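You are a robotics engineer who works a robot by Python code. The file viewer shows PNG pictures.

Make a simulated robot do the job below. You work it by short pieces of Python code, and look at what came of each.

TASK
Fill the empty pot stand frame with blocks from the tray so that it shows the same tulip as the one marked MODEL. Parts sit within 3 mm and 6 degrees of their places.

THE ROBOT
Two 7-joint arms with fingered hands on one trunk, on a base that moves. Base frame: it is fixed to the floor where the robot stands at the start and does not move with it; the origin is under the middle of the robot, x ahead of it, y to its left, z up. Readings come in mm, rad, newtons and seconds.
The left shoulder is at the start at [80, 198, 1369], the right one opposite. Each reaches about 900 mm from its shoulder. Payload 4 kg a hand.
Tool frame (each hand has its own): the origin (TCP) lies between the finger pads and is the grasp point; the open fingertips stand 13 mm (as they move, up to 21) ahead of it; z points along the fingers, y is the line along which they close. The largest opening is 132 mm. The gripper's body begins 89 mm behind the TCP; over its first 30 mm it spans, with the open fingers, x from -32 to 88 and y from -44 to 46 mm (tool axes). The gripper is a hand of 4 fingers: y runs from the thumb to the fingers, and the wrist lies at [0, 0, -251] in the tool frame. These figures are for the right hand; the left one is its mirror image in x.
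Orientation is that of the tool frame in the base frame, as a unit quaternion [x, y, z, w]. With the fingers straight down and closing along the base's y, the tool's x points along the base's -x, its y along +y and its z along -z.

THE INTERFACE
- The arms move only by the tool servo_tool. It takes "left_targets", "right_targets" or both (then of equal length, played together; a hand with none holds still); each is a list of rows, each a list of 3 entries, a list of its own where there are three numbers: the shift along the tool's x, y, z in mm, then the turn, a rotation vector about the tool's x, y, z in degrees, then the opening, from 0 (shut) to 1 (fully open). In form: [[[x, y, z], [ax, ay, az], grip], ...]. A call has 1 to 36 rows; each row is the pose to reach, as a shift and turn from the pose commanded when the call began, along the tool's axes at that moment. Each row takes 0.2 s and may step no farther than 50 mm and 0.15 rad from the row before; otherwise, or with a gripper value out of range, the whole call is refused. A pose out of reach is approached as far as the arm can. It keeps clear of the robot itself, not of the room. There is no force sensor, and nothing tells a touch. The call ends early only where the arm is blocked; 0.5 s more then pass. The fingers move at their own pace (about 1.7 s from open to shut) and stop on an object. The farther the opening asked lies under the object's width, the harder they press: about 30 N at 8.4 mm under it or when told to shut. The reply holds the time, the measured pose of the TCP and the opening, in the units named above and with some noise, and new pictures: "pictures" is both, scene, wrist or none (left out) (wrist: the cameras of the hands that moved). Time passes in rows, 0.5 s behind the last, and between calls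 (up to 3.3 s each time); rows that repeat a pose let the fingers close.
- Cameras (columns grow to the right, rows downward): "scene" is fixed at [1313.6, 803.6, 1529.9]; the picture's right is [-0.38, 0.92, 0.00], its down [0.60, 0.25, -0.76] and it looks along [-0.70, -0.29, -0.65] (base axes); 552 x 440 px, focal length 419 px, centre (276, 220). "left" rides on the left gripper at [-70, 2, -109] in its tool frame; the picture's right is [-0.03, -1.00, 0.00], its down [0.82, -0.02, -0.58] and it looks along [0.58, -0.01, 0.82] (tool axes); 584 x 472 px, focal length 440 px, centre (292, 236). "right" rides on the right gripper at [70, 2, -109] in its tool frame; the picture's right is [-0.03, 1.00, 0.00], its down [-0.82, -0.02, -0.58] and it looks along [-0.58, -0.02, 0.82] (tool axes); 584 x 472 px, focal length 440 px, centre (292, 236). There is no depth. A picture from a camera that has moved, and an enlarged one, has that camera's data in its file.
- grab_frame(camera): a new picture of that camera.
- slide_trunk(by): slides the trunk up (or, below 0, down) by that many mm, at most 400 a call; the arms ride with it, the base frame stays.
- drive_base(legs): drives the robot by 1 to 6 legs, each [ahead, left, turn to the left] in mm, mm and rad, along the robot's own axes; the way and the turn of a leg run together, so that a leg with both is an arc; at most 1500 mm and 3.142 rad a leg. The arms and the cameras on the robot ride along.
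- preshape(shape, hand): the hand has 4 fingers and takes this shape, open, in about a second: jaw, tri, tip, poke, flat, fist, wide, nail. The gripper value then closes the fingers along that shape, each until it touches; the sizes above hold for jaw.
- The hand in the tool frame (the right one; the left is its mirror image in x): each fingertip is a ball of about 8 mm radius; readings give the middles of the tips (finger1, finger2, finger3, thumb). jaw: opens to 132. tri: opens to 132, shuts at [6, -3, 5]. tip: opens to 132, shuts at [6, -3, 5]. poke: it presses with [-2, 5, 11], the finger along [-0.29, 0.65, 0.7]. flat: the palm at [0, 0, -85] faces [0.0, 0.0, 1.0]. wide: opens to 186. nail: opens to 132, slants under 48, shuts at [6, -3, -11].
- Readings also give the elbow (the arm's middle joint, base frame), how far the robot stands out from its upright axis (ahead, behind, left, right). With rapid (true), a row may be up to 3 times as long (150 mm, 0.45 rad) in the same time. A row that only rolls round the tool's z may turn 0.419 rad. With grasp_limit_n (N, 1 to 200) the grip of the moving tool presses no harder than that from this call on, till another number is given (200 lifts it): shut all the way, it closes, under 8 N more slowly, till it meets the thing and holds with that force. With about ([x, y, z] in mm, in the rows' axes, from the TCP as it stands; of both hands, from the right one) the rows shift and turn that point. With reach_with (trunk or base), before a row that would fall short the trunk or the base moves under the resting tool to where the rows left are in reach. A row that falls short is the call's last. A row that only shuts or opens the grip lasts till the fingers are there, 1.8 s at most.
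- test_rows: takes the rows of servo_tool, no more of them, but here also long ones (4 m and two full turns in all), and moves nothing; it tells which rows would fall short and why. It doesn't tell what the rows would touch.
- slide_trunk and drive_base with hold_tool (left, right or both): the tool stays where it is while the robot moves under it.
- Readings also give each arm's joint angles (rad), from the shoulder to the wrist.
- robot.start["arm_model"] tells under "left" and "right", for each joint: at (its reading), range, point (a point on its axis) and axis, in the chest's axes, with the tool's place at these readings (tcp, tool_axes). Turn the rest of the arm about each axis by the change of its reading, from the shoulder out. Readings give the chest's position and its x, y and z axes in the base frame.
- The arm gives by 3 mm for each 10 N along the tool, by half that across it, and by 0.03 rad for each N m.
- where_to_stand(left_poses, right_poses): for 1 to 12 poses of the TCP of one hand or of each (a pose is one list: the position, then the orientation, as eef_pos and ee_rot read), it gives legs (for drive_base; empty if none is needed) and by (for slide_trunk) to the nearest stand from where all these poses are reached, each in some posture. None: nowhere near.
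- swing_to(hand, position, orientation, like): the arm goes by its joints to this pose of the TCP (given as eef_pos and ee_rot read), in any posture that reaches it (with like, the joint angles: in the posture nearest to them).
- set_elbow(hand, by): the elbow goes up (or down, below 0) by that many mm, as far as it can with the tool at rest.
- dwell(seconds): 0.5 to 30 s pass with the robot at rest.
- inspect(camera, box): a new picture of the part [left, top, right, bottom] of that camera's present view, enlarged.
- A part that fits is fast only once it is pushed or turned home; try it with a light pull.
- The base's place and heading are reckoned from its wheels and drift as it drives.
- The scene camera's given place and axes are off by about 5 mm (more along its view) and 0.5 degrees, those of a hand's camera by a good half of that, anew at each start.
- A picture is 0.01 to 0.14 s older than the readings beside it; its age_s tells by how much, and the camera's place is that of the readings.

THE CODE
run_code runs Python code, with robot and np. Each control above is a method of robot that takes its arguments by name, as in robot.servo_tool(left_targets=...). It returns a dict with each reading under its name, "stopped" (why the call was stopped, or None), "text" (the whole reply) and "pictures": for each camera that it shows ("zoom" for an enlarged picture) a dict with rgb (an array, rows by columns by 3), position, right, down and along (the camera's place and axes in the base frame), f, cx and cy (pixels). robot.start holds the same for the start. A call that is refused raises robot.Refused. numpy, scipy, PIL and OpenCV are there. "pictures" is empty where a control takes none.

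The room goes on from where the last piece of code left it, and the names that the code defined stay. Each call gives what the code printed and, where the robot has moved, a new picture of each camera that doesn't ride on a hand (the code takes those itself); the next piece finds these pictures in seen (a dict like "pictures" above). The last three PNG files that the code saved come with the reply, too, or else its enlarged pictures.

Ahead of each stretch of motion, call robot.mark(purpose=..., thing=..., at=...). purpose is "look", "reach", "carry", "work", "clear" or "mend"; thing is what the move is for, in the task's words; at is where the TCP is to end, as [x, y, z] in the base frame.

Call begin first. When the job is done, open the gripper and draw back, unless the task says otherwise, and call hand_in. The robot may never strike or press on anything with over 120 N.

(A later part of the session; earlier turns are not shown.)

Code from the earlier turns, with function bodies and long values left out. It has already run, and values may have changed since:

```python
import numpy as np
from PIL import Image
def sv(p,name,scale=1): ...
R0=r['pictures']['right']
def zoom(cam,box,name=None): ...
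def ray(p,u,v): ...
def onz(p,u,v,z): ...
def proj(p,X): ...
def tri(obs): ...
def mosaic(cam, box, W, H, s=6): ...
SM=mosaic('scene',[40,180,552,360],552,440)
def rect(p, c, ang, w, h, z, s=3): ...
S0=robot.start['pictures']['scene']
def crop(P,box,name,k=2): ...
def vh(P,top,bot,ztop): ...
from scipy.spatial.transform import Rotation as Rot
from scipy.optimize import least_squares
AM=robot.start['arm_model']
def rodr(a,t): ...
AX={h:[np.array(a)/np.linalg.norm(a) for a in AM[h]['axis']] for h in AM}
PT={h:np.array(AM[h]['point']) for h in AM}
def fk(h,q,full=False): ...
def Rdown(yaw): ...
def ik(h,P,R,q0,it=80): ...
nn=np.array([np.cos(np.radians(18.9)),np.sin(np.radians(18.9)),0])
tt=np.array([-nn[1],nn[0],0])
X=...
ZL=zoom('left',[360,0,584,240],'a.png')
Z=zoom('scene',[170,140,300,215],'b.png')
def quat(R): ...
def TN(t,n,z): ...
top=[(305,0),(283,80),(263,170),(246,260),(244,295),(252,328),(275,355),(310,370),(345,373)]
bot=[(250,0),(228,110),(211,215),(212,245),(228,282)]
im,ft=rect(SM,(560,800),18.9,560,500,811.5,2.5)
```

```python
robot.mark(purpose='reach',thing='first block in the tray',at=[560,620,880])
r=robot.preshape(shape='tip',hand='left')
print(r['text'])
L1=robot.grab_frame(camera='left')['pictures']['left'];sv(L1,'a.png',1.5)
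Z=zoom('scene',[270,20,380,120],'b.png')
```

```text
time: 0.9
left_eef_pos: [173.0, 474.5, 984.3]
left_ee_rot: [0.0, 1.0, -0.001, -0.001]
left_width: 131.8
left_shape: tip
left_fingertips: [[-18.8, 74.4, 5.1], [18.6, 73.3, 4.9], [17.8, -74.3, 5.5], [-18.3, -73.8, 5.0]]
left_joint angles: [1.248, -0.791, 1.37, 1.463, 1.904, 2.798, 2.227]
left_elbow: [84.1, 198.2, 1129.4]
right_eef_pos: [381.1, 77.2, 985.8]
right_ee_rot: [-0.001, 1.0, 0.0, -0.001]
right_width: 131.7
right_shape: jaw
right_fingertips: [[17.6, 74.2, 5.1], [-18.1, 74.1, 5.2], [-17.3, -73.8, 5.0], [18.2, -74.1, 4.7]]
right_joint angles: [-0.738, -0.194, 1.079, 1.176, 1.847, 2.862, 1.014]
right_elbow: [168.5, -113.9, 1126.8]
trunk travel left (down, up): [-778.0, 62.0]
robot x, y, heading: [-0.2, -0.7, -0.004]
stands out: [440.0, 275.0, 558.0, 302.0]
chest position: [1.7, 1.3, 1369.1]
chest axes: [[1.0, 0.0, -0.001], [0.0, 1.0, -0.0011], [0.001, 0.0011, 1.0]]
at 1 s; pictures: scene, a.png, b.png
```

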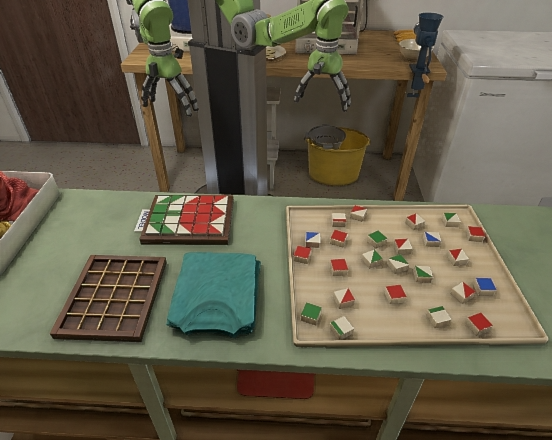

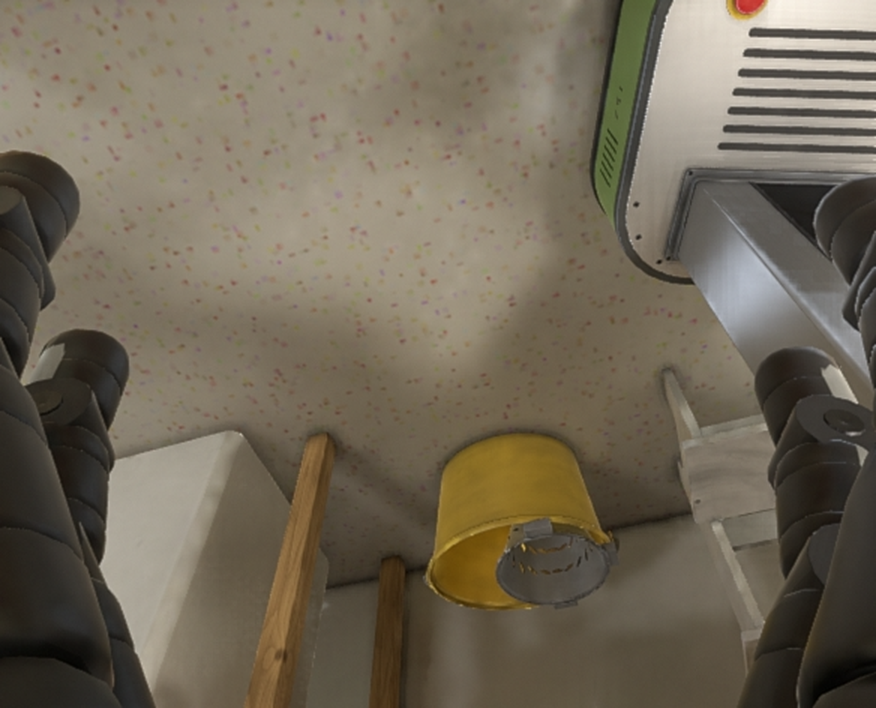

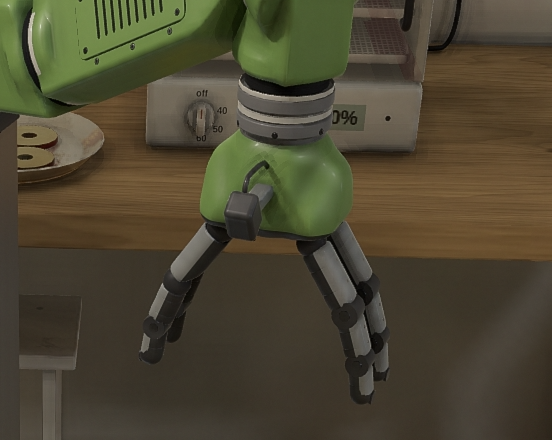

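```python
raw={ # first corner = coloured right angle (tri) ; first two = stripe edge
1:('RT',[(498,117),(575,152),(540,230),(463,194)]),
2:('xS',[(425,295),(339,297),(337,212),(423,211)]),
3:('RT',[(830,223),(902,178),(946,255),(875,297)]),
4:('GT',[(1087,160),(1174,158),(1176,247),(1090,249)]),
5:('RF',[(1212,290),(1299,296),(1292,383),(1205,378)]),
6:('xT',[(165,413),(251,415),(250,502),(164,501)]),
7:('RF',[(347,380),(428,410),(398,491),(317,461)]),
8:('GF',[(554,415),(626,368),(674,440),(603,488)]),
9:('RT',[(718,447),(802,435),(815,521),(731,533)]),
10:('xT',[(920,447),(921,360),(1006,362),(1005,448)]),
11:('RT',[(1033,523),(1116,505),(1135,590),(1053,609)]),
12:('RF',[(113,544),(196,564),(176,648),(92,628)]),
13:('RF',[(311,650),(396,637),(410,722),(326,737)]),
14:('GT',[(621,621),(547,662),(506,587),(581,546)]),
15:('GT',[(734,580),(769,659),(691,695),(656,616)]),
16:('GT',[(803,751),(804,665),(889,666),(888,752)]),
17:('xF',[(1129,741),(1215,739),(1218,827),(1132,828)]),
18:('RT',[(1097,845),(1030,896),(979,826),(1049,775)]),
19:('RF',[(611,839),(695,820),(713,904),(630,923)]),
20:('RT',[(431,942),(352,972),(322,890),(402,863)]),
21:('GF',[(171,979),(251,1006),(223,1087),(143,1060)]),
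22:('GS',[(342,1171),(294,1099),(365,1056),(411,1128)]),
23:('GS',[(812,984),(893,956),(921,1037),(840,1066)]),
24:('RF',[(1007,1021),(1086,986),(1121,1065),(1043,1100)])}
wrap=lambda a,m=360:(a+m/2)%m-m/2
BL={}
for k,(ty,c) in raw.items():
    X=np.array([ft(*q) for q in c]);m=X.mean(0);d=X-m
    a=np.degrees(np.arctan2(d[:,1],d[:,0]))
    th=a[0]-45+np.mean(wrap(a-a[0]+90*np.arange(4)))
    BL[k]=dict(ty=ty,p=m,th=wrap(th))
    print(k,ty,m,round(wrap(th),1),'t,n',round(m@tt),round(m@nn))
from collections import Counter;print(Counter(b['ty'] for b in BL.values()))
# target pattern: row i (away from robot), column j (to the left); angle of block's own x relative to frame's long axis
ca={(1,1):0,(-1,1):90,(-1,-1):180,(1,-1):-90}
PAT={(0,3):('GT',ca[1,-1]),(0,2):('GF',0),(0,1):('GF',0),(0,0):('GT',ca[1,1]),
(1,3):('GT',ca[-1,1]),(1,2):('GS',-90),(1,1):('GS',90),(1,0):('GT',ca[-1,-1]),
(2,3):('RT',ca[1,-1]),(2,2):('RF',0),(2,1):('RF',0),(2,0):('RT',ca[1,1]),
(3,0):('RF',0),(3,1):('RF',0),(3,2):('RF',0),(3,3):('RF',0),
(4,3):('RT',ca[-1,1]),(4,2):('RT',ca[-1,-1]),(4,1):('RT',ca[-1,1]),(4,0):('RT',ca[-1,-1])}
print(Counter(v[0] for v in PAT.values()))
for n,(u,v,z) in dict(freezer_bl=(432,203,0),freezer_top_l=(443,75,850),freezer_top_r=(552,80,850),wood_leg=(400,199,0),wood_leg2=(165,193,0),wood_top_r=(447,80,900),bucket=(335,183,0)).items():
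    X=onz(S0,u,v,z);print(n,X,round(X@tt),round(X@nn))
```

```text
1 RT [412.5 673.  811.5] 174.4 t,n 503 608
2 xS [460.8 631.2 811.5] 20.1 t,n 448 640
3 RT [389.2 821.1 811.5] -130.2 t,n 651 634
4 GT [344.5 908.8 811.5] -159.6 t,n 748 620
5 RF [379.4 971.5 811.5] -165.2 t,n 796 674
6 xT [560.5 592.  811.5] -161.9 t,n 378 722
7 RF [530.7 651.5 811.5] 178.6 t,n 444 713
8 GF [496.5 742.  811.5] -127.4 t,n 541 710
9 RT [498.  806.9 811.5] -152.7 t,n 602 733
10 xT [442.4 870.9 811.5] -71.9 t,n 681 701
11 RT [484.4 936.6 811.5] -148.4 t,n 729 762
12 RF [621.  585.9 811.5] -174.7 t,n 353 777
13 RF [627.2 679.6 811.5] -151.6 t,n 440 814
14 GT [569.7 745.7 811.5] 47.5 t,n 521 781
15 GT [563.1 806.4 811.5] 133.2 t,n 580 794
16 GT [572.7 866.1 811.5] -71.8 t,n 634 822
17 xF [558.7 999.8 811.5] -159.6 t,n 765 852
18 RT [595.8 955.5 811.5] 54.9 t,n 711 873
19 RF [658.2 817.7 811.5] -148.5 t,n 560 888
20 RT [712.3 715.5 811.5] 38.8 t,n 446 906
21 GF [779.6 662.5 811.5] -180.0 t,n 374 952
22 GS [789.8 732.  811.5] -38.7 t,n 437 984
23 GS [684.4 913.  811.5] -141.9 t,n 642 943
24 RF [671.  992.  811.5] -137.0 t,n 721 956
Counter({'RT': 6, 'RF': 6, 'GT': 4, 'xT': 2, 'GF': 2, 'GS': 2, 'xS': 1, 'xF': 1})
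Counter({'RT': 6, 'RF': 6, 'GT': 4, 'GF': 2, 'GS': 2})
freezer_bl [-840.2  907.2    0. ] 1130 -501
freezer_top_l [-561.5  786.   850. ] 926 -277
freezer_top_r [-678.  1205.6  850. ] 1360 -251
wood_leg [-806.8  725.8    0. ] 948 -528
wood_leg2 [-318.4 -606.     0. ] -470 -498
wood_top_r [-378.   806.5  900. ] 885 -96
bucket [-816.4  320.     0. ] 567 -669
at 1 s; pictures: none, as the robot has not moved
```

```python
FR=dict(c=np.array([894.7,237.0,795]),yaw=20.7,pitch=40.2)
def cell(i,j,F=None):
    F=F or FR;a=np.radians(F['yaw']);en=np.array([np.cos(a),np.sin(a),0]);et=np.array([-np.sin(a),np.cos(a),0])
    return F['c']+(i-2)*F['pitch']*en+(j-1.5)*F['pitch']*et
def ext(phi): p=np.radians(abs(phi));return 135*np.cos(p)+85*np.sin(p)+140
def stand(tc,phi,gap=521): return TN(tc,gap-ext(phi),0),18.9+phi
def reach(h,st,P):
    c,hd=st;a=np.radians(hd);R=np.array([[np.cos(a),-np.sin(a)],[np.sin(a),np.cos(a)]])
    sh=np.array([80.3,197.3 if h=='left' else -197.7])
    d=R.T@(P[:2]-c[:2])-sh
    return np.linalg.norm(d),np.degrees(np.arctan2(d[1],d[0]))
RM=622
for h,phis in (('right',(45,50,55,60,65,70,75)),('left',(-30,-40,-50))):
  for phi in phis:
    ts=np.arange(-300,900,5)
    def iv(P):
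        ok=[t for t in ts if (lambda r:(130<r[0]<RM and abs(r[1])<104))(reach(h,stand(t,phi),P))]
        return (min(ok),max(ok)) if ok else None
    print(h,phi,'n_c',round(521-ext(phi)))
    print('  cells max t',[[ (iv(cell(i,j)) or (0,None))[1] for j in range(4)] for i in range(5)].__repr__().replace('np.int64',''))
    for ty in ('RT','RF','GT','GF','GS'):
        print('  ',ty,'min t',{k:int((iv(b['p']) or (9999,))[0]) for k,b in BL.items() if b['ty']==ty},end='')
    print()
```

```text
right 45 n_c 225
  cells max t [[(410), (450), (490), (530)], [(370), (410), (450), (495)], [(320), (360), (405), (445)], [(260), (300), (345), (385)], [(175), (215), (260), (305)]]
   RT min t {1: -5, 3: 150, 9: 150, 11: 295, 18: 370, 20: 140}   RF min t {5: 315, 7: -20, 12: -70, 13: 40, 19: 235, 24: 490}   GT min t {4: 245, 14: 100, 15: 165, 16: 245}   GF min t {8: 75, 21: 135}   GS min t {22: 255, 23: 390}
right 50 n_c 229
  cells max t [[(400), (440), (485), (525)], [(360), (405), (445), (485)], [(315), (360), (400), (440)], [(260), (300), (345), (385)], [(180), (225), (265), (310)]]
   RT min t {1: -25, 3: 130, 9: 125, 11: 270, 18: 340, 20: 110}   RF min t {5: 290, 7: -40, 12: -95, 13: 15, 19: 205, 24: 455}   GT min t {4: 225, 14: 75, 15: 145, 16: 220}   GF min t {8: 55, 21: 100}   GS min t {22: 220, 23: 355}
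right 55 n_c 234
  cells max t [[(380), (420), (460), (495)], [(355), (395), (440), (480)], [(310), (355), (395), (435)], [(255), (300), (340), (385)], [(185), (230), (270), (315)]]
   RT min t {1: -45, 3: 110, 9: 100, 11: 245, 18: 315, 20: 80}   RF min t {5: 270, 7: -65, 12: -120, 13: -10, 19: 175, 24: 420}   GT min t {4: 200, 14: 50, 15: 120, 16: 190}   GF min t {8: 30, 21: 70}   GS min t {22: 180, 23: 325}
right 60 n_c 240
  cells max t [[(280), (315), (355), (395)], [(320), (355), (395), (435)], [(305), (345), (385), (430)], [(250), (295), (335), (380)], [(185), (230), (270), (315)]]
   RT min t {1: -65, 3: 90, 9: 80, 11: 220, 18: 285, 20: 55}   RF min t {5: 245, 7: -90, 12: -145, 13: -35, 19: 150, 24: 390}   GT min t {4: 180, 14: 25, 15: 95, 16: 165}   GF min t {8: 5, 21: 35}   GS min t {22: 150, 23: 295}
right 65 n_c 247
  cells max t [[(190), (230), (270), (310)], [(225), (265), (305), (345)], [(260), (300), (335), (375)], [(245), (290), (330), (370)], [(185), (225), (270), (310)]]
   RT min t {1: -90, 3: 65, 9: 55, 11: 200, 18: 260, 20: 25}   RF min t {5: 225, 7: -110, 12: -170, 13: -60, 19: 120, 24: 360}   GT min t {4: 160, 14: 0, 15: 70, 16: 140}   GF min t {8: -15, 21: 5}   GS min t {22: 115, 23: 265}
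right 70 n_c 255
  cells max t [[(115), (155), (195), (235)], [(145), (185), (220), (260)], [(170), (210), (250), (290)], [(200), (240), (280), (320)], [(180), (220), (265), (305)]]
   RT min t {1: -110, 3: 45, 9: 35, 11: 175, 18: 235, 20: 0}   RF min t {5: 205, 7: -135, 12: -190, 13: -85, 19: 95, 24: 330}   GT min t {4: 140, 14: -20, 15: 45, 16: 115}   GF min t {8: -35, 21: -20}   GS min t {22: 85, 23: 235}
right 75 n_c 264
  cells max t [[(45), (85), (125), (165)], [(70), (110), (150), (190)], [(95), (135), (175), (215)], [(120), (155), (195), (235)], [(140), (180), (220), (260)]]
   RT min t {1: -130, 3: 25, 9: 10, 11: 155, 18: 210, 20: -25}   RF min t {5: 185, 7: -155, 12: -215, 13: -105, 19: 70, 24: 300}   GT min t {4: 120, 14: -45, 15: 20, 16: 95}   GF min t {8: -60, 21: -50}   GS min t {22: 55, 23: 210}
left -30 n_c 222
  cells max t [[(165), (205), (245), (285)], [(115), (160), (200), (240)], [(60), (100), (140), (185)], [(-20), (20), (65), (110)], [(-170), (-120), (-70), (-25)]]
   RT min t {1: -210, 3: -50, 9: -45, 11: 100, 18: 190, 20: -30}   RF min t {5: 115, 7: -215, 12: -260, 13: -145, 19: 60, 24: 335}   GT min t {4: 40, 14: -90, 15: -20, 16: 60}   GF min t {8: -120, 21: -20}   GS min t {22: 125, 23: 230}
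left -40 n_c 223
  cells max t [[(215), (255), (300), (340)], [(175), (215), (255), (300)], [(125), (165), (205), (250)], [(55), (100), (140), (185)], [(-40), (5), (45), (90)]]
   RT min t {1: 0, 3: 95, 9: -30, 11: 120, 18: 195, 20: -30}   RF min t {5: 160, 7: -195, 12: -245, 13: -130, 19: 65, 24: 325}   GT min t {4: 225, 14: -75, 15: -5, 16: 70}   GF min t {8: -100, 21: -30}   GS min t {22: 100, 23: 225}
left -50 n_c 229
  cells max t [[(270), (310), (350), (395)], [(230), (275), (315), (355)], [(185), (225), (270), (310)], [(125), (170), (210), (255)], [(50), (95), (135), (180)]]
   RT min t {1: 200, 3: 310, 9: 125, 11: 210, 18: 210, 20: -20}   RF min t {5: 400, 7: -5, 12: -185, 13: -115, 19: 75, 24: 325}   GT min t {4: 425, 14: -20, 15: 20, 16: 85}   GF min t {8: 95, 21: -30}   GS min t {22: 90, 23: 225}
at 1 s; pictures: none, as the robot has not moved
```

```python
LOG=[]
def keep(r,tag=''):
    global ST
    ST=r;LOG.append((tag,{k:v for k,v in r.items() if k not in('pictures','text')}));return r
def brief(r=None):
    r=r or ST
    R=Rot.from_quat(r['right_ee_rot']).as_matrix()
    print('t',r['time'],'stopped',r['stopped'],'pos',r['right_eef_pos'],'yaw %.2f'%np.degrees(np.arctan2(-R[1,0],-R[0,0])),'zaxis',np.round(R[:2,2],4).tolist(),'w',r['right_width'])
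    print('  q',r['right_joint angles'],'elbow',r['right_elbow'],'base',r['robot x, y, heading'],'chest',r['chest position'])
    print('  tips',np.array(r['right_fingertips']).tolist())
c,hd=stand(388,60)
print(c,hd)
x,y,h0=r['robot x, y, heading']
a=np.radians(hd);d=c[:2]-[x,y]
legs=[[0,0,float(a-h0)],[float(d@[np.cos(a),np.sin(a)]),float(d@[-np.sin(a),np.cos(a)]),0]]
print(legs)
robot.mark(purpose='reach',thing='red block in the tray',at=[671,992,812])
keep(robot.preshape(shape='tip',hand='right'))
r=keep(robot.drive_base(legs=legs),'drive');print(r['text'])
```

```text
[101.3 444.8   0. ] 78.9
[[0, 0, 1.381064779823526], [456.68718626562327, -13.81045724265187, 0]]
time: 8.4
left_eef_pos: [-353.6, 684.0, 984.0]
left_ee_rot: [-0.648, 0.761, 0.0, 0.001]
left_width: 131.8
left_shape: tip
left_fingertips: [[-18.8, 74.4, 5.1], [18.6, 73.3, 4.9], [17.8, -74.3, 5.5], [-18.3, -73.8, 5.0]]
left_joint angles: [1.251, -0.792, 1.372, 1.464, 1.904, 2.798, 2.224]
left_elbow: [-100.1, 554.2, 1128.8]
right_eef_pos: [69.2, 827.7, 986.2]
right_ee_rot: [-0.648, 0.762, 0.0, 0.0]
right_width: 131.7
right_shape: tip
right_fingertips: [[17.6, 74.2, 5.1], [-18.1, 74.1, 5.2], [-17.3, -73.8, 5.0], [18.2, -74.1, 4.7]]
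right_joint angles: [-0.742, -0.197, 1.079, 1.178, 1.845, 2.862, 1.016]
right_elbow: [227.3, 588.5, 1124.4]
trunk travel left (down, up): [-778.0, 62.0]
robot x, y, heading: [91.1, 443.4, 1.409]
stands out: [437.0, 275.0, 558.0, 302.0]
chest position: [84.7, 440.5, 1369.5]
chest axes: [[0.1593, 0.9872, 0.0007], [-0.9872, 0.1593, -0.0014], [-0.0015, -0.0005, 1.0]]
at 8 s; pictures: scene
```

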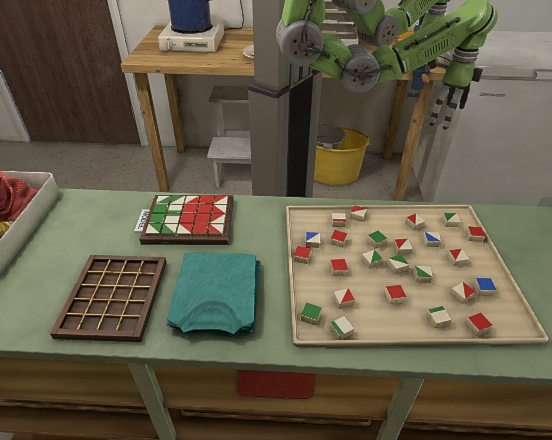

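```python
R1=robot.grab_frame(camera='right')['pictures']['right'];sv(R1,'a.png',1.5)
print({k:v for k,v in R1.items() if k!='rgb'})
def toolR(r): return Rot.from_quat(r['right_ee_rot']).as_matrix()
def rows_for(P0,R0_,seq):
    return [[(R0_.T@(P-P0)).tolist(),np.degrees(Rot.from_matrix(R0_.T@R).as_rotvec()).tolist(),float(g)] for P,R,g in seq]
P0=np.array(ST['right_eef_pos']);Rc=toolR(ST)
for P,y in ((np.r_[BL[24]['p'][:2],1000],43),(np.r_[cell(2,2)[:2],1000],20.7),(np.r_[cell(2,3)[:2],1000],20.7)):
    print(robot.test_rows(right_targets=rows_for(P0,Rc,[(P,Rdown(y),0.4)]))['text'])
def chestRT(r): return np.array(r['chest position']),np.array(r['chest axes']).T
def armik(P,yaw,r=None,dz=0,q0=None):
    r=r or ST;c,Rch=chestRT(r);c=c+[0,0,dz]
    return ik('right',Rch.T@(P-c),Rch.T@Rdown(yaw),q0 if q0 is not None else r['right_joint angles'],200)
for P,y in ((np.r_[BL[24]['p'][:2],1000],43),(np.r_[cell(2,2)[:2],1000],20.7)):
    q,e=armik(P,y);print(np.round(q,2).tolist(),e)
Z=zoom('scene',[400,30,520,130],'b.png')
print(proj(Z,P0+np.array(ST['right_fingertips'])@Rc.T))
```

```text
{'position': array([  56.4,  759.1, 1094.4]), 'right': array([-1. ,  0.2, -0. ]), 'down': array([0.2, 0.8, 0.6]), 'along': array([ 0.1,  0.6, -0.8]), 'f': 440.3, 'cx': 292.0, 'cy': 236.0, 'age_s': 0.041}
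every row is in reach
right fingertips at the last pose, as now bent (base frame): [[608.0, 1035.0, 994.0], [635.0, 1059.0, 994.0], [736.0, 951.0, 994.0], [709.0, 927.0, 994.0]]
right hand would fall short: row 1 (row 1: the arm would meet the robot's body; short by 679.0 mm and 0.716 rad; the last pose is in reach with the trunk moved by -50.0 mm; with reach_with the robot looks for a place from which the rows are in reach)
right fingertips at the last pose, as now bent (base frame): [[846.0, 320.0, 994.0], [880.0, 333.0, 994.0], [932.0, 194.0, 994.0], [899.0, 181.0, 994.0]]
right hand would fall short: row 1 (row 1: the arm would meet the robot's body; short by 649.0 mm and 0.698 rad; another posture of the arm reaches the last pose; with reach_with the robot looks for a place from which the rows are in reach)
right fingertips at the last pose, as now bent (base frame): [[832.0, 357.0, 994.0], [866.0, 370.0, 994.0], [918.0, 232.0, 994.0], [885.0, 219.0, 994.0]]
[0.48, 1.18, 0.01, 0.42, 2.5, 1.96, 1.11] 0.10479802567634863
[1.78, 1.39, -0.21, 0.33, 2.57, 1.81, 0.27] 0.6479314822241484
[[221.6 304.3]
 [274.3 316.2]
 [216.3 401.7]
 [160.2 387.8]]
at 8 s; pictures: scene, a.png, b.png
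```

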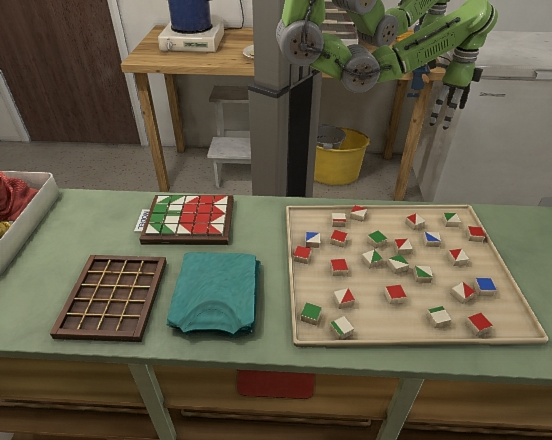

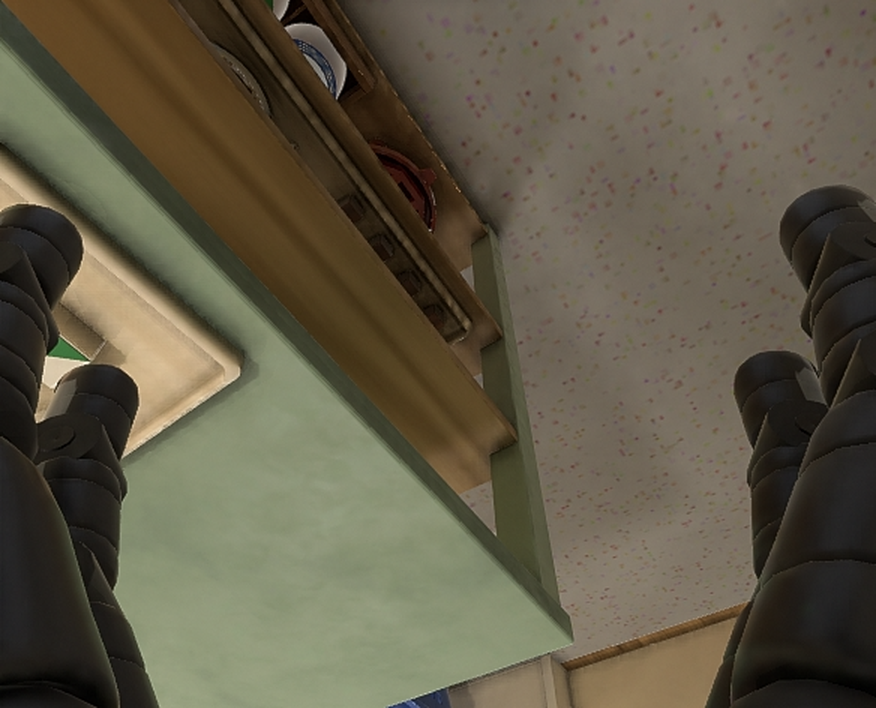

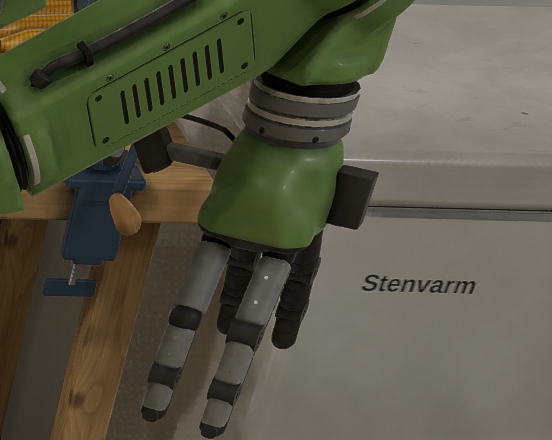

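```python
for u,v in [(0,38),(300,353),(572,640)]:
    X=onz(R1,u/1.5,v/1.5,788);print('edge',X,round(X@tt),round(X@nn))
for u,v in [(0,0),(200,212),(570,618)]:
    X=onz(R1,u/1.5,v/1.5,788);print('edge outer',X,round(X@tt),round(X@nn))
X=onz(R1,497/1.5,232/1.5,0);print('foot',X,X@tt,X@nn)
X=onz(R1,232/1.5,370/1.5,803);print('tray corner',X,X@tt,X@nn)
X=onz(SM,(469.5-40)*6,(206.5-180)*6,803);print('tray corner scene',X,X@tt,X@nn)
X=ft(1283,70);print(X,X@tt,X@nn)
X=onz(R1,91/1.5,361/1.5,811.5);print('green corner',X,X@tt,X@nn)
X=ft(1174,158);print(X,X@tt,X@nn)
for u,v in [(345,0),(478,222)]:
  for z in (60,100,150): 
    X=onz(R1,u/1.5,v/1.5,z);print('shelf',z,X@nn)
Z=zoom('right',[0,200,124,300],'a.png')
```

```text
edge [249.9 776.4 788. ] 654 488
edge [174.4 957.5 788. ] 849 475
edge [  42.7 1275.8  788. ] 1193 454
edge outer [241.8 763.4 788. ] 644 476
edge outer [197.  866.5 788. ] 756 467
edge outer [  42.1 1244.4  788. ] 1164 443
foot [  48.8 1277.4    0. ] 1192.6899969830508 459.9318179466847
tray corner [208.9 951.9 803. ] 832.9199886999287 506.01612091753447
tray corner scene [266.5 951.  803. ] 813.3667096459345 560.1925198803076
[274.4 948.7 811.5] 808.6745328710725 566.9417355019449
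green corner [275.8 926.9 811.5] 787.5611778507077 561.1849266942836
[321.9 918.9 811.5] 765.0745328710726 602.1417355019448
shelf 60 477.99188564826903
shelf 100 471.07978358886527
shelf 150 462.43965601461065
shelf 60 470.7308302383536
shelf 100 464.0995114507949
shelf 150 455.81036296634676
at 8 s; pictures: a.png
```

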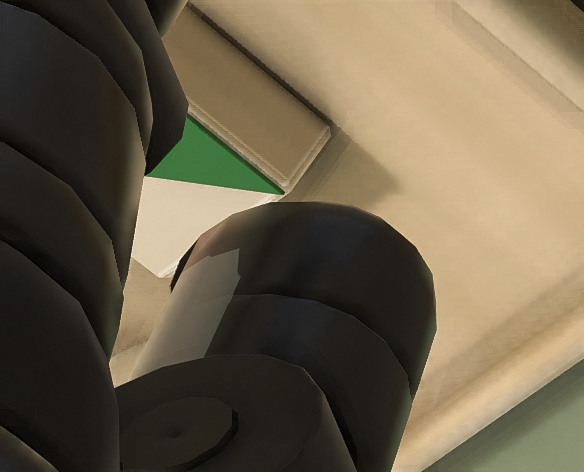

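```python
def Rz(a): return Rot.from_euler('z',a,degrees=True).as_matrix()
def yaw_of(R): return np.degrees(np.arctan2(-R[1,0],-R[0,0]))
# world (start frame) -> present reckoned frame
WO=dict(a=3.6);WO['t']=np.array([275.8,926.9,0])-Rz(3.6)@np.array([321.9,918.9,0])
w2o=lambda P:Rz(WO['a'])@np.asarray(P,float)+WO['t']
CMD=dict(P=np.array(ST['right_eef_pos']),yaw=yaw_of(toolR(ST)),g=1.0)
def sstep(s): s=np.clip(s,0,1);return s*s*(3-2*s)
def timepath(X,vmax=46,amax=16,wmax=21,vend=2.0,vlim=None):
    # X: dense N x 5 (x,y,z,yaw,grip) -> rows, with smooth speed
    d=np.diff(X,axis=0);ds=np.maximum(np.linalg.norm(d[:,:3],axis=1),np.abs(d[:,3])*vmax/wmax)+1e-9
    s=np.r_[0,np.cumsum(ds)];v=np.full(len(s),float(vmax))
    if vlim is not None: v=np.minimum(v,vlim)
    v[0]=vend;v[-1]=vend
    for i in range(1,len(s)): v[i]=min(v[i],np.sqrt(v[i-1]**2+2*amax*ds[i-1]))
    for i in range(len(s)-2,-1,-1): v[i]=min(v[i],np.sqrt(v[i+1]**2+2*amax*ds[i]))
    T=np.r_[0,np.cumsum(2*ds/(v[1:]+v[:-1]))];n=max(1,int(np.ceil(T[-1])))
    tq=np.arange(1,n+1)*T[-1]/n
    return np.stack([np.interp(tq,T,X[:,k]) for k in range(5)],1)
def mkrows(W): return rows_for(CMD['P'],Rdown(CMD['yaw']),[(w[:3],Rdown(w[3]),np.clip(w[4],0,1)) for w in W])
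def play(W,tag='',**kw):
    W=np.asarray(W,float)
    r=robot.servo_tool(right_targets=mkrows(W),**kw);keep(r,tag)
    CMD.update(P=W[-1,:3].copy(),yaw=W[-1,3],g=W[-1,4])
    if r['stopped']: print('STOPPED',r['text'])
    return r
def cur(): return np.r_[CMD['P'],CMD['yaw'],CMD['g']]
def line(P,yaw=None,g=None,**kw):
    a=cur();b=np.r_[P,a[3] if yaw is None else yaw,a[4] if g is None else g]
    return timepath(a+np.linspace(0,1,200)[:,None]*(b-a),**kw)
def test(W): return robot.test_rows(right_targets=mkrows(W))['text']
P=w2o(BL[24]['p']);yw=BL[24]['th']+180+WO['a']
u=np.array([np.cos(np.radians(yw)),np.sin(np.radians(yw)),0])
W=line(np.r_[(P-12*u)[:2],1045],yw,0.38);print(len(W),W[-1]);print(test(W))
```

```text
16 [ 611.4 1013.1 1045.    46.6    0.4]
every row is in reach
right fingertips at the last pose, as now bent (base frame): [[546.0, 1052.0, 1039.0], [571.0, 1078.0, 1039.0], [679.0, 976.0, 1039.0], [654.0, 950.0, 1039.0]]
at 8 s; pictures: scene
```

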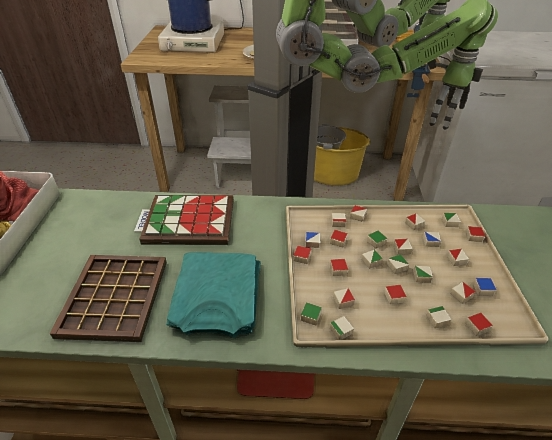

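```python
PICS=[]
def snap(tag=''):
    r=robot.grab_frame(camera='right');p=r['pictures']['right']
    p['tag']=tag;p['st']=LOG[-1][1];p['cmd']=cur();PICS.append(p);return p
robot.mark(purpose='reach',thing='red block in the tray',at=P.tolist())
r=play(W,'over24');brief()
p=snap('over24 high');sv(p,'a.png',1.5)
Z=zoom('scene',[440,60,552,200],'b.png')
print(robot.grab_frame(camera='right').keys())
```

```text
t 12.6 stopped None pos [612.5, 1015.3, 1044.6] yaw 46.41 zaxis [0.0, 0.0] w 49.4
  q [0.384, 0.92, 0.4, 0.424, 2.388, 2.166, 1.03] elbow [450.8, 752.6, 1279.8] base [91.1, 443.5, 1.409] chest [87.6, 443.3, 1389.1]
  tips [[18.8, 33.4, 5.4], [-18.0, 33.0, 5.0], [-17.6, -33.9, 4.6], [17.9, -32.8, 4.9]]
dict_keys(['stopped', 'text', 'taken', 'pictures'])
at 13 s; pictures: scene, a.png, b.png
```

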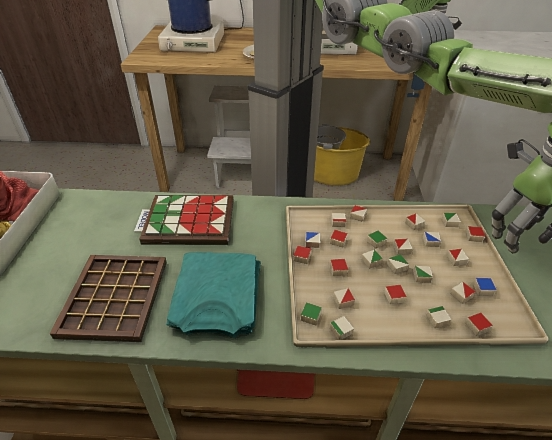

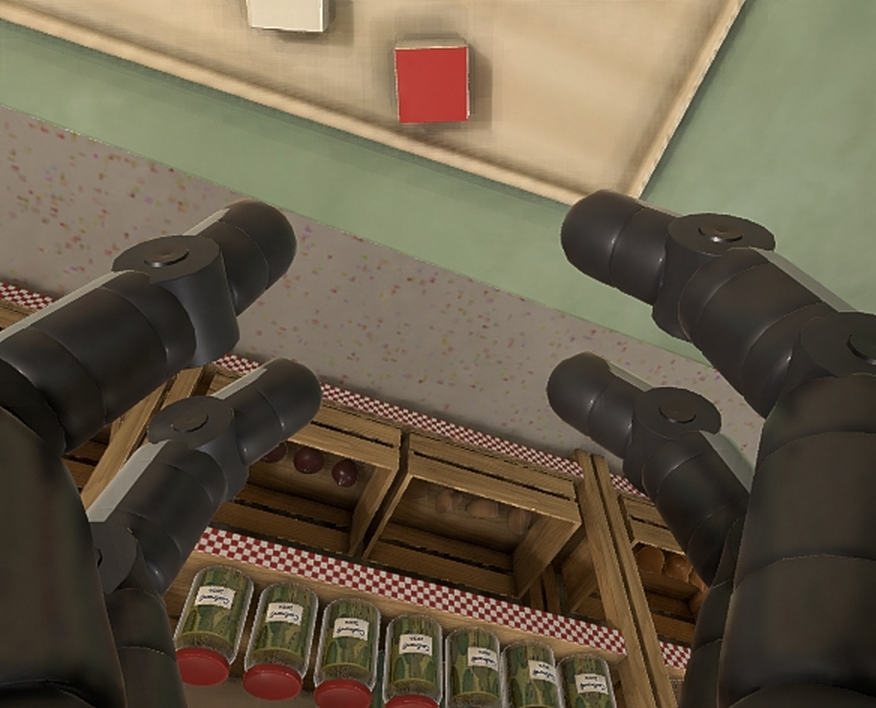

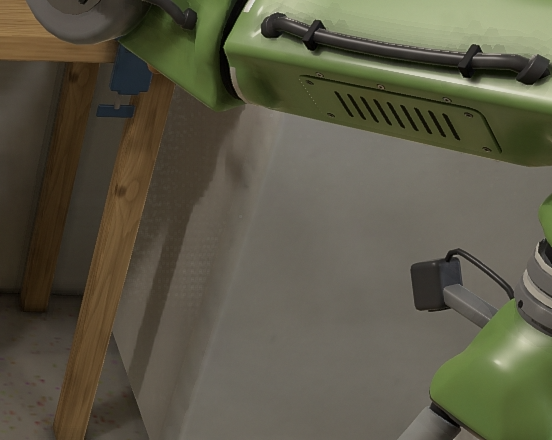

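```python
def zsnap(box,name=None,tag=''):
    z=zoom('right',[float(b) for b in box],name);z['tag']=tag;z['st']=LOG[-1][1];z['cmd']=cur();PICS.append(z);return z
ZA=zsnap([230,10,347.3,104.8],'a.png','24 high zoom')
print([onz(p,u/1.5,v/1.5,811.5) for u,v in [(396,48),(468,45),(469,121),(399,123)]],P)
r=keep(robot.slide_trunk(by=-178),'trunk');brief()
CMD['P']=CMD['P']+[0,0,-178]
p=snap('over24 low');sv(p,'b.png',1.5)
```

```text
[array([620.8, 997.1, 811.5]), array([ 595.6, 1020.2,  811.5]), array([ 619.5, 1046.3,  811.5]), array([ 645.3, 1022. ,  811.5])] [ 619.6 1021.8  811.5]
t 15.2 stopped None pos [611.4, 1014.1, 864.7] yaw 46.41 zaxis [0.0, 0.0] w 49.4
  q [0.384, 0.923, 0.377, 0.443, 2.386, 2.168, 1.028] elbow [453.7, 750.3, 1102.3] base [91.1, 443.5, 1.409] chest [86.4, 443.0, 1213.0]
  tips [[18.8, 33.4, 5.4], [-18.0, 33.0, 5.0], [-17.6, -33.9, 4.6], [17.9, -32.8, 4.9]]
at 15 s; pictures: scene, a.png, b.png
```

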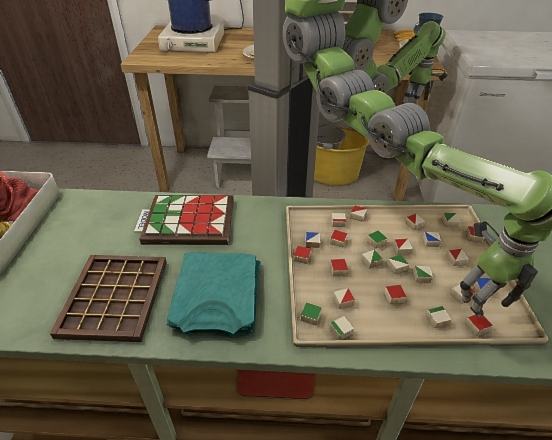

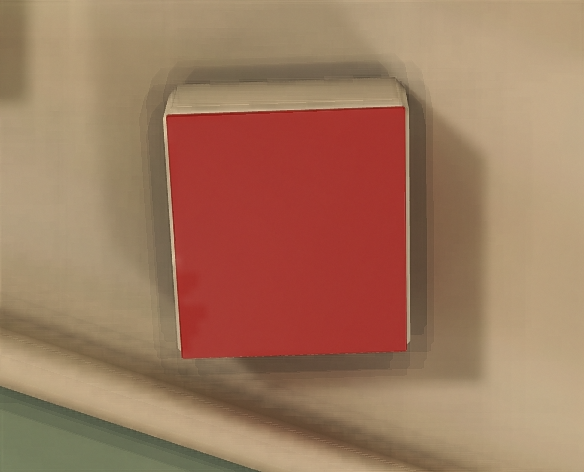

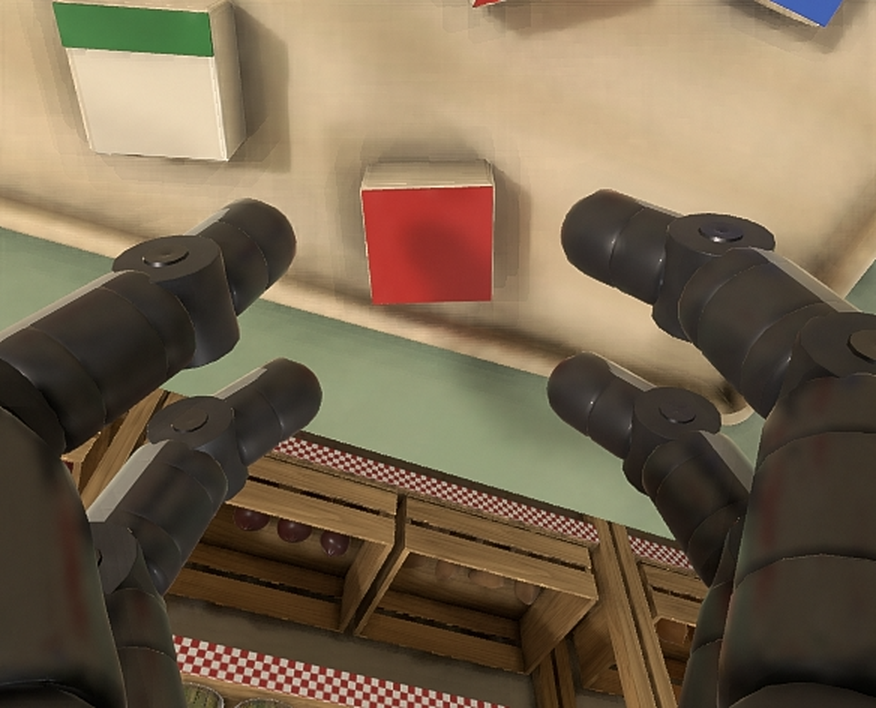

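```python
from scipy.ndimage import map_coordinates,gaussian_filter
def campose(p): return np.array(p['position'],float),np.array([p['right'],p['down'],p['along']],float).T
def avgpose(n=8):
    ps=[campose(robot.grab_frame(camera='right')['pictures']['right']) for _ in range(n)]
    P=np.array([a for a,b in ps]);Rm=Rot.from_matrix(np.array([b for a,b in ps]))
    return P.mean(0),Rm.mean().as_matrix(),P.std(0),np.degrees((Rm*Rm.mean().inv()).as_rotvec().std(0))
def withpose(p,P,R):
    q=dict(p);q['position']=P;q['right'],q['down'],q['along']=R.T;return q
np.set_printoptions(precision=2,suppress=True,linewidth=160)
Pc,Rcm,s1,s2=avgpose();print(Pc,s1,s2)
def chan(p,c):
    im=np.asarray(p['rgb']).astype(float)
    return {'R':im[...,0]-im[...,1],'G':im[...,1]-im[...,0],'L':im.mean(2)}[c]
def edgepts(p,I,A,B,w,K=15,m=0.12,sign=-1,thr=3):
    # search across segment A->B; normal points to the right of travel seen from above (outward for ccw outlines)
    X=A+np.linspace(m,1-m,K)[:,None]*(B-A);d=(B-A)/np.linalg.norm(B-A);n3=np.array([d[1],-d[0],0])
    q=proj(p,X);a,b=proj(p,A),proj(p,B);t=(b-a)/np.linalg.norm(b-a);n=np.array([t[1],-t[0]])
    if (proj(p,X[0]+n3)-q[0])@n<0:n=-n
    sc=abs((proj(p,X[K//2]+n3)-q[K//2])@n);wp=max(w*sc,2.5)
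    s=np.arange(-wp,wp+.01,0.25);out=[]
    for qq in q:
        S=qq+s[:,None]*n
        if S.min()<2 or S[:,0].max()>I.shape[1]-2 or S[:,1].max()>I.shape[0]-2: continue
        v=np.mean([map_coordinates(I,[S[:,1]+k*t[1]-.5,S[:,0]+k*t[0]-.5],order=1) for k in(-1,0,1)],0)
        g=sign*np.gradient(gaussian_filter(v,3,mode='nearest'))*4;i=np.argmax(g)
        if g[i]<thr or i==0 or i==len(s)-1: continue
        o=(g[i-1]-g[i+1])/(2*(g[i-1]-2*g[i]+g[i+1]))
        out.append(qq+(s[i]+0.25*o)*n)
    return np.array(out).reshape(-1,2)
def linedist(p,A,B,Q):
    a,b=proj(p,A),proj(p,B);t=(b-a)/np.linalg.norm(b-a);return (Q-a)@np.array([t[1],-t[0]])
PW=34.3
def paint(ty,w=None):
    h=(w or PW)/2
    return np.array({'F':[(h,h),(-h,h),(-h,-h),(h,-h)],'T':[(h,h),(-h,h),(h,-h)],'S':[(h,h),(h-9.8,h),(h-9.8,-h),(h,-h)]}[ty[1]])
def poly(ty,x,w=None,tilt=(0,0)):
    c=paint(ty,w);R=Rot.from_rotvec(np.radians([tilt[0],tilt[1],0])).as_matrix()@Rz(x[3]);return np.c_[c,np.zeros(len(c))]@R.T+x[:3]
def fitblock(p,ty,x0,free=(0,1,3),ws=(5,2,1),w=None):
    I=chan(p,ty[0]);x=np.array(x0,float);free=list(free)
    for wd in ws:
        V=poly(ty,x,w);n=len(V);E=[edgepts(p,I,V[i],V[(i+1)%n],wd,thr=6) for i in range(n)]
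        def res(v):
            y=x.copy();y[free]=v;V=poly(ty,y,w);return np.concatenate([linedist(p,V[i],V[(i+1)%n],E[i]) for i in range(n)])
        s=least_squares(res,x[free],loss='soft_l1',f_scale=0.5);x[free]=s.x
    return x,np.sqrt(np.median(s.fun**2)),[len(e) for e in E]
ZB=zsnap([225,95,348.7,195],'a.png','24 low zoom')
pl=withpose(PICS[-2],Pc,Rcm);ZBl=withpose(ZB,Pc,Rcm)
for w in (34,34.3,35):
  for q in (ZA,PICS[0],ZBl,pl):
    print(w,fitblock(q,'RF',[620,1021.5,811.5,46.6],(0,1,2,3),w=w))
Rt=Rdown(46.41);Pt=np.array([611.4,1014.1,864.7])
print(Rt.T@(Pc-Pt),(Rt.T@Rcm).T)
ZF1=zoom('right',[130,115,230,196],'b.png');ZF2=zoom('right',[350,115,450,196],'c.png')
for Zq in(ZF1,ZF2): print(proj(withpose(Zq,Pc,Rcm),Pt+np.array(ST['right_fingertips'])@Rt.T),Zq['f']*8/128)
```

```text
[563.7 965.1 974.4] [0. 0. 0.] [0. 0. 0.]
34 (array([ 620.23, 1020.94,  814.55,   47.  ]), np.float64(0.14263929119421873), [15, 15, 15, 15])
34 (array([ 620.62, 1021.25,  812.87,   47.1 ]), np.float64(0.060378796433154386), [15, 15, 15, 15])
34 (array([ 621.8 , 1020.34,  810.89,   46.93]), np.float64(0.06978593191796957), [15, 15, 15, 0])
34 (array([ 621.95, 1020.5 ,  810.73,   47.01]), np.float64(0.08420321792219998), [15, 15, 15, 15])
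34.3 (array([ 620.73, 1021.42,  811.58,   47.  ]), np.float64(0.14288848204011828), [15, 15, 15, 15])
34.3 (array([ 621.13, 1021.74,  809.88,   47.1 ]), np.float64(0.06038015049426289), [15, 15, 15, 15])
34.3 (array([ 622.32, 1020.83,  809.44,   46.93]), np.float64(0.07030787849877176), [15, 15, 15, 0])
34.3 (array([ 622.47, 1020.99,  809.29,   47.01]), np.float64(0.08420195944668331), [15, 15, 15, 15])
35 (array([ 621.91, 1022.55,  804.64,   47.  ]), np.float64(0.14262269026561333), [15, 15, 15, 15])
35 (array([ 622.31, 1022.88,  802.91,   47.1 ]), np.float64(0.060367813464404084), [15, 15, 15, 15])
35 (array([ 623.51, 1021.97,  806.08,   46.93]), np.float64(0.07014582262977125), [15, 15, 15, 0])
35 (array([ 623.67, 1022.13,  805.92,   47.01]), np.float64(0.08419872990273888), [15, 15, 15, 15])
[  68.38    0.76 -109.7 ] [[-0.02  1.   -0.  ]
 [-0.82 -0.02 -0.58]
 [-0.58 -0.01  0.82]]
[[1651.9   148.08]
 [1556.75  772.51]
 [ 358.71  793.89]
 [ 268.16  200.48]] 160.34375
[[  370.     148.08]
 [  274.85   772.51]
 [ -923.19   793.89]
 [-1013.74   200.48]] 160.34375
at 15 s; pictures: a.png, b.png, c.png
```

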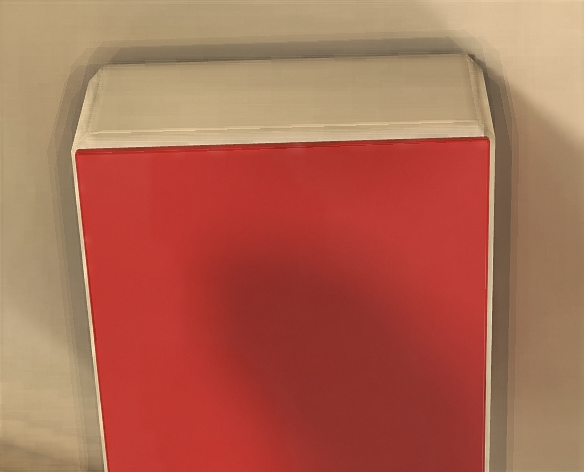

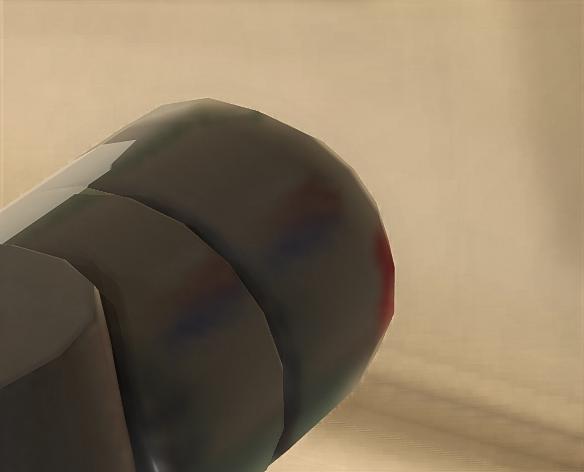

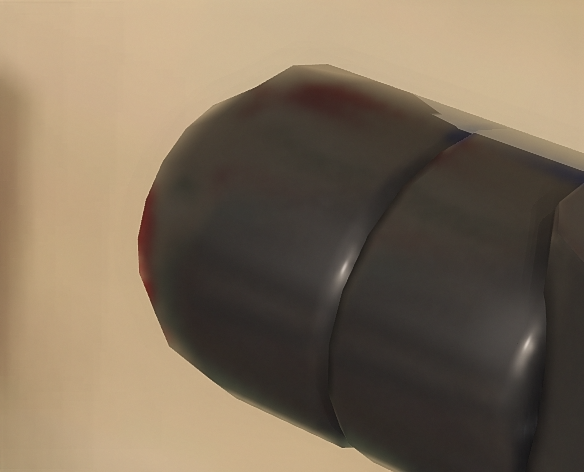

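```python
ZF3=zoom('right',[140,220,240,301]);ZF4=zoom('right',[345,220,445,301])
im=np.vstack([np.hstack([ZF1['rgb'],ZF2['rgb']]),np.hstack([ZF3['rgb'],ZF4['rgb']])]).astype(np.uint8)
im=(255*(im/255.)**0.7).astype(np.uint8)
Image.fromarray(im).save('a.png')
print(robot.grab_frame(camera='right')['text'], robot.grab_frame(camera='right')['taken'])
print(open('now.json').read()[:1500])
for q,rr in ((R0,robot.start),(R1,LOG[1][1]),(PICS[0],LOG[2][1]),(pl,LOG[3][1])):
    Rt=toolR(rr);a,b=campose(q);print(Rt.T@(a-rr['right_eef_pos']),np.round((Rt.T@b).T,4).tolist())
```

```text
taken 
{"scene": "pics/067_scene"}
[  69.3     2.05 -107.  ] [[-0.0286, 0.9996, 0.001], [-0.8165, -0.0229, -0.5771], [-0.5769, -0.0174, 0.8168]]
[  69.77    1.61 -108.2 ] [[-0.0253, 0.9997, 0.002], [-0.8153, -0.0194, -0.5788], [-0.5785, -0.0164, 0.8155]]
[  69.77    1.93 -107.  ] [[-0.0217, 0.9998, -0.0024], [-0.8159, -0.0191, -0.5778], [-0.5778, -0.0106, 0.8162]]
[  68.38    0.77 -109.7 ] [[-0.0233, 0.9997, -0.0008], [-0.8167, -0.0194, -0.5768], [-0.5766, -0.0128, 0.8169]]
at 15 s; pictures: a.png
```

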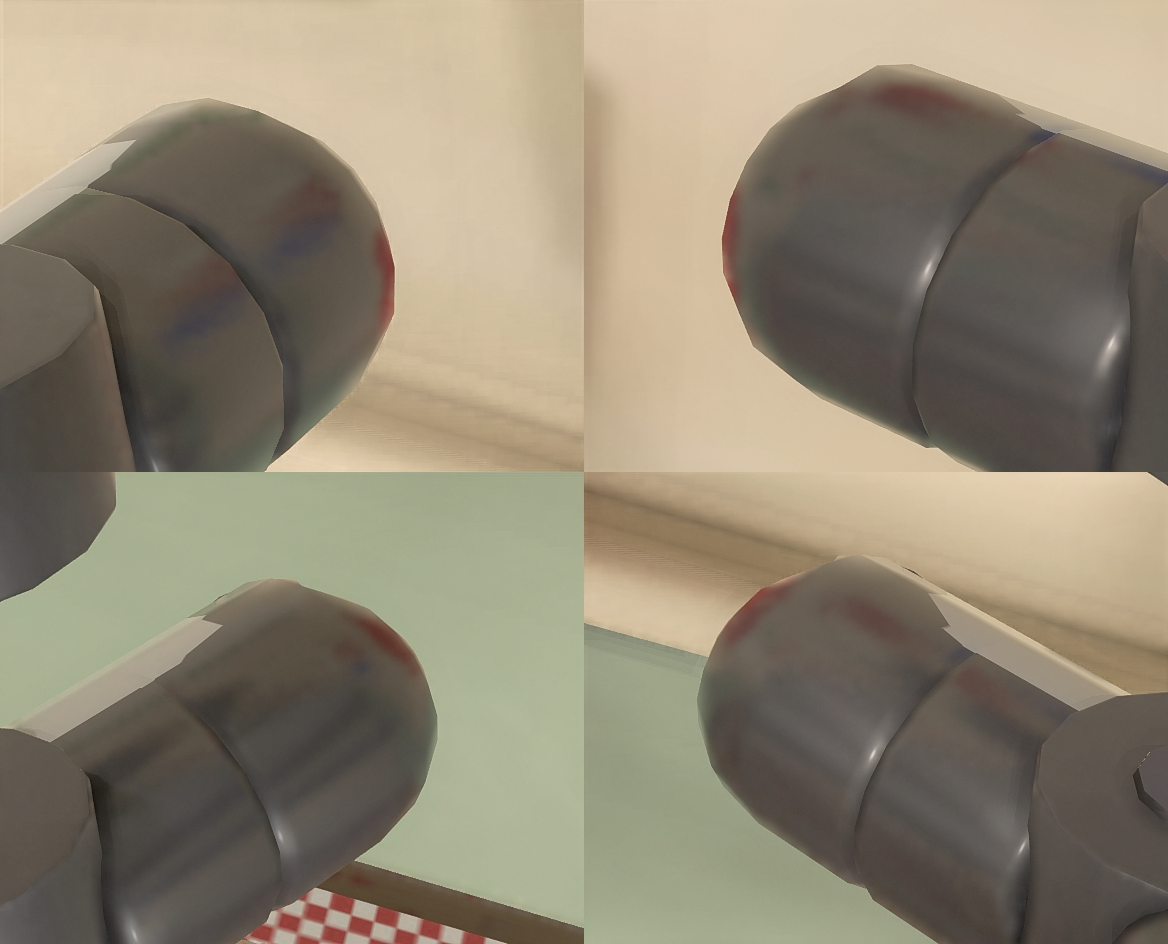

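```python
Cn=np.array([69.7,1.8,-108.6]);Rn=Rot.from_matrix(np.array([[-0.025,0.9997,0],[-0.816,-0.0202,-0.5776],[-0.5775,-0.0143,0.8163]]).T).as_matrix()
sil=[(ZF1,(18,-33.1,5),[(208,98),(258,111),(320,140),(358,177),(380,215),(394,265),(394,318),(362,383)]),
(ZF2,(18,33.1,5),[(328,65),(294,66),(215,105),(183,132),(162,163),(139,240),(144,282),(169,345)]),
(ZF3,(-18,-33.1,5),[(275,107),(300,112),(365,140),(410,178),(430,213),(437,255),(431,295),(415,335),(380,372)]),
(ZF4,(-18,33.1,5),[(275,83),(210,103),(165,130),(128,170),(113,228),(120,268),(157,322)])]
def sres(v,sr=0.3):
    C=Cn+v[:3];R=Rot.from_rotvec(np.radians(v[3:6])).as_matrix()@Rn;o=[]
    for Zq,c,pts in sil:
        for u_,v_ in pts:
            d=R@np.array([(u_-Zq['cx'])/Zq['f'],(v_-Zq['cy'])/Zq['f'],1]);d/=np.linalg.norm(d)
            o.append((np.linalg.norm(np.cross(np.array(c)-C,d))-v[6])/0.3)
    return np.r_[o,v[:3]/2.5,v[3:6]/sr,(v[6]-8)/0.5]
for sr in (0.05,0.3,1):
    s=least_squares(sres,np.r_[np.zeros(6),8],args=(sr,));print(s.x,np.sqrt(np.diag(np.linalg.inv(s.jac.T@s.jac))));print(s.fun[:32]*.3)
```

```text
[ 1.6   1.3   2.15 -0.01  0.01  0.02  8.51] [0.27 0.14 0.49 0.05 0.05 0.05 0.09]
[ 0.07 -0.13 -0.01  0.02  0.   -0.01  0.03 -0.24  0.01  0.17  0.11  0.24  0.22  0.17 -0.01 -0.13 -0.02 -0.21 -0.34  0.02  0.22  0.25  0.17  0.18 -0.03 -0.06
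 -0.4  -0.2   0.22  0.28  0.09 -0.5 ]
[ 1.24  1.41  1.64 -0.03  0.24  0.15  8.47] [0.5  0.6  0.7  0.24 0.26 0.14 0.1 ]
[ 0.16 -0.06  0.04  0.06  0.02 -0.    0.03 -0.24 -0.04  0.1   0.01  0.14  0.13  0.12 -0.04 -0.1   0.08 -0.13 -0.31  0.02  0.2   0.2   0.12  0.13 -0.07 -0.1
 -0.43 -0.21  0.24  0.33  0.17 -0.39]
[ 0.35  1.53  0.61 -0.    0.77  0.19  8.41] [0.83 0.99 1.02 0.39 0.47 0.18 0.1 ]
[ 0.19 -0.07 -0.01 -0.   -0.04 -0.05  0.   -0.21 -0.04  0.08 -0.06  0.06  0.05  0.06 -0.07 -0.08  0.16 -0.06 -0.27  0.03  0.2   0.21  0.12  0.14 -0.05 -0.03
 -0.38 -0.17  0.27  0.36  0.2  -0.35]
at 15 s; pictures: none, as the robot has not moved
```

```python
s=least_squares(sres,np.r_[np.zeros(6),8],args=(0.3,))
CAL=dict(C=Cn+s.x[:3],R=Rot.from_rotvec(np.radians(s.x[3:6])).as_matrix()@Rn)
PW=34.55
def toolpose(p):
    a,b=campose(p);Rt=Rot.from_matrix(b@Rn.T).as_matrix();return a-Rt@Cn,Rt
def calpic(p,mode='cmd'):
    # picture with my calibration; tool placed at the commanded position (mode cmd) or at the read one
    Pt,Rt=toolpose(p)
    if mode=='cmd':
        Pt=p['cmd'][:3];Rt=Rz(p['cmd'][3]-yaw_of(Rt))@Rt
    return withpose(p,Pt+Rt@CAL['C'],Rt@CAL['R'])
def intool(x,c=None):
    c=cur() if c is None else c
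    return np.r_[Rdown(c[3]).T@(x[:3]-c[:3]),wrap(x[3]-c[3],90)]
pl=PICS[-2]
x,e,n=fitblock(calpic(pl),'RF',[622,1021,811.5,46.6],(0,1,2,3));print(x,e,n,intool(x),cur())
D=4.5
tgt=np.r_[x[:2],x[2]-D+5]
def descend(tgt,yaw,g=None,frac=0.6,vmax=25,amax=8):
    a=cur();b=np.r_[tgt,yaw,a[4] if g is None else g];s=np.linspace(0,1,200)
    X=a+sstep(s/frac)[:,None]*(b-a);X[:,2]=a[2]+s*(b[2]-a[2]);X[:,4]=b[4]
    return timepath(X,vmax=vmax,amax=amax)
W=descend(tgt,x[3]);print(W);print(test(W))
```

```text
[ 619.19 1019.6   807.23   46.96] 0.05567933565668594 [15, 15, 15, 15] [-10.13  -1.19  59.77   0.35] [ 611.37 1013.06  867.     46.61    0.38]
[[ 611.71 1013.34  862.52   46.63    0.38]
 [ 614.09 1015.34  852.87   46.74    0.38]
 [ 618.47 1019.    838.13   46.93    0.38]
 [ 619.19 1019.6   822.4    46.96    0.38]
 [ 619.19 1019.6   812.24   46.96    0.38]
 [ 619.19 1019.6   807.73   46.96    0.38]]
every row is in reach
right fingertips at the last pose, as now bent (base frame): [[582.0, 1030.0, 801.0], [607.0, 1056.0, 801.0], [655.0, 1011.0, 801.0], [631.0, 985.0, 801.0]]
at 15 s; pictures: scene
```

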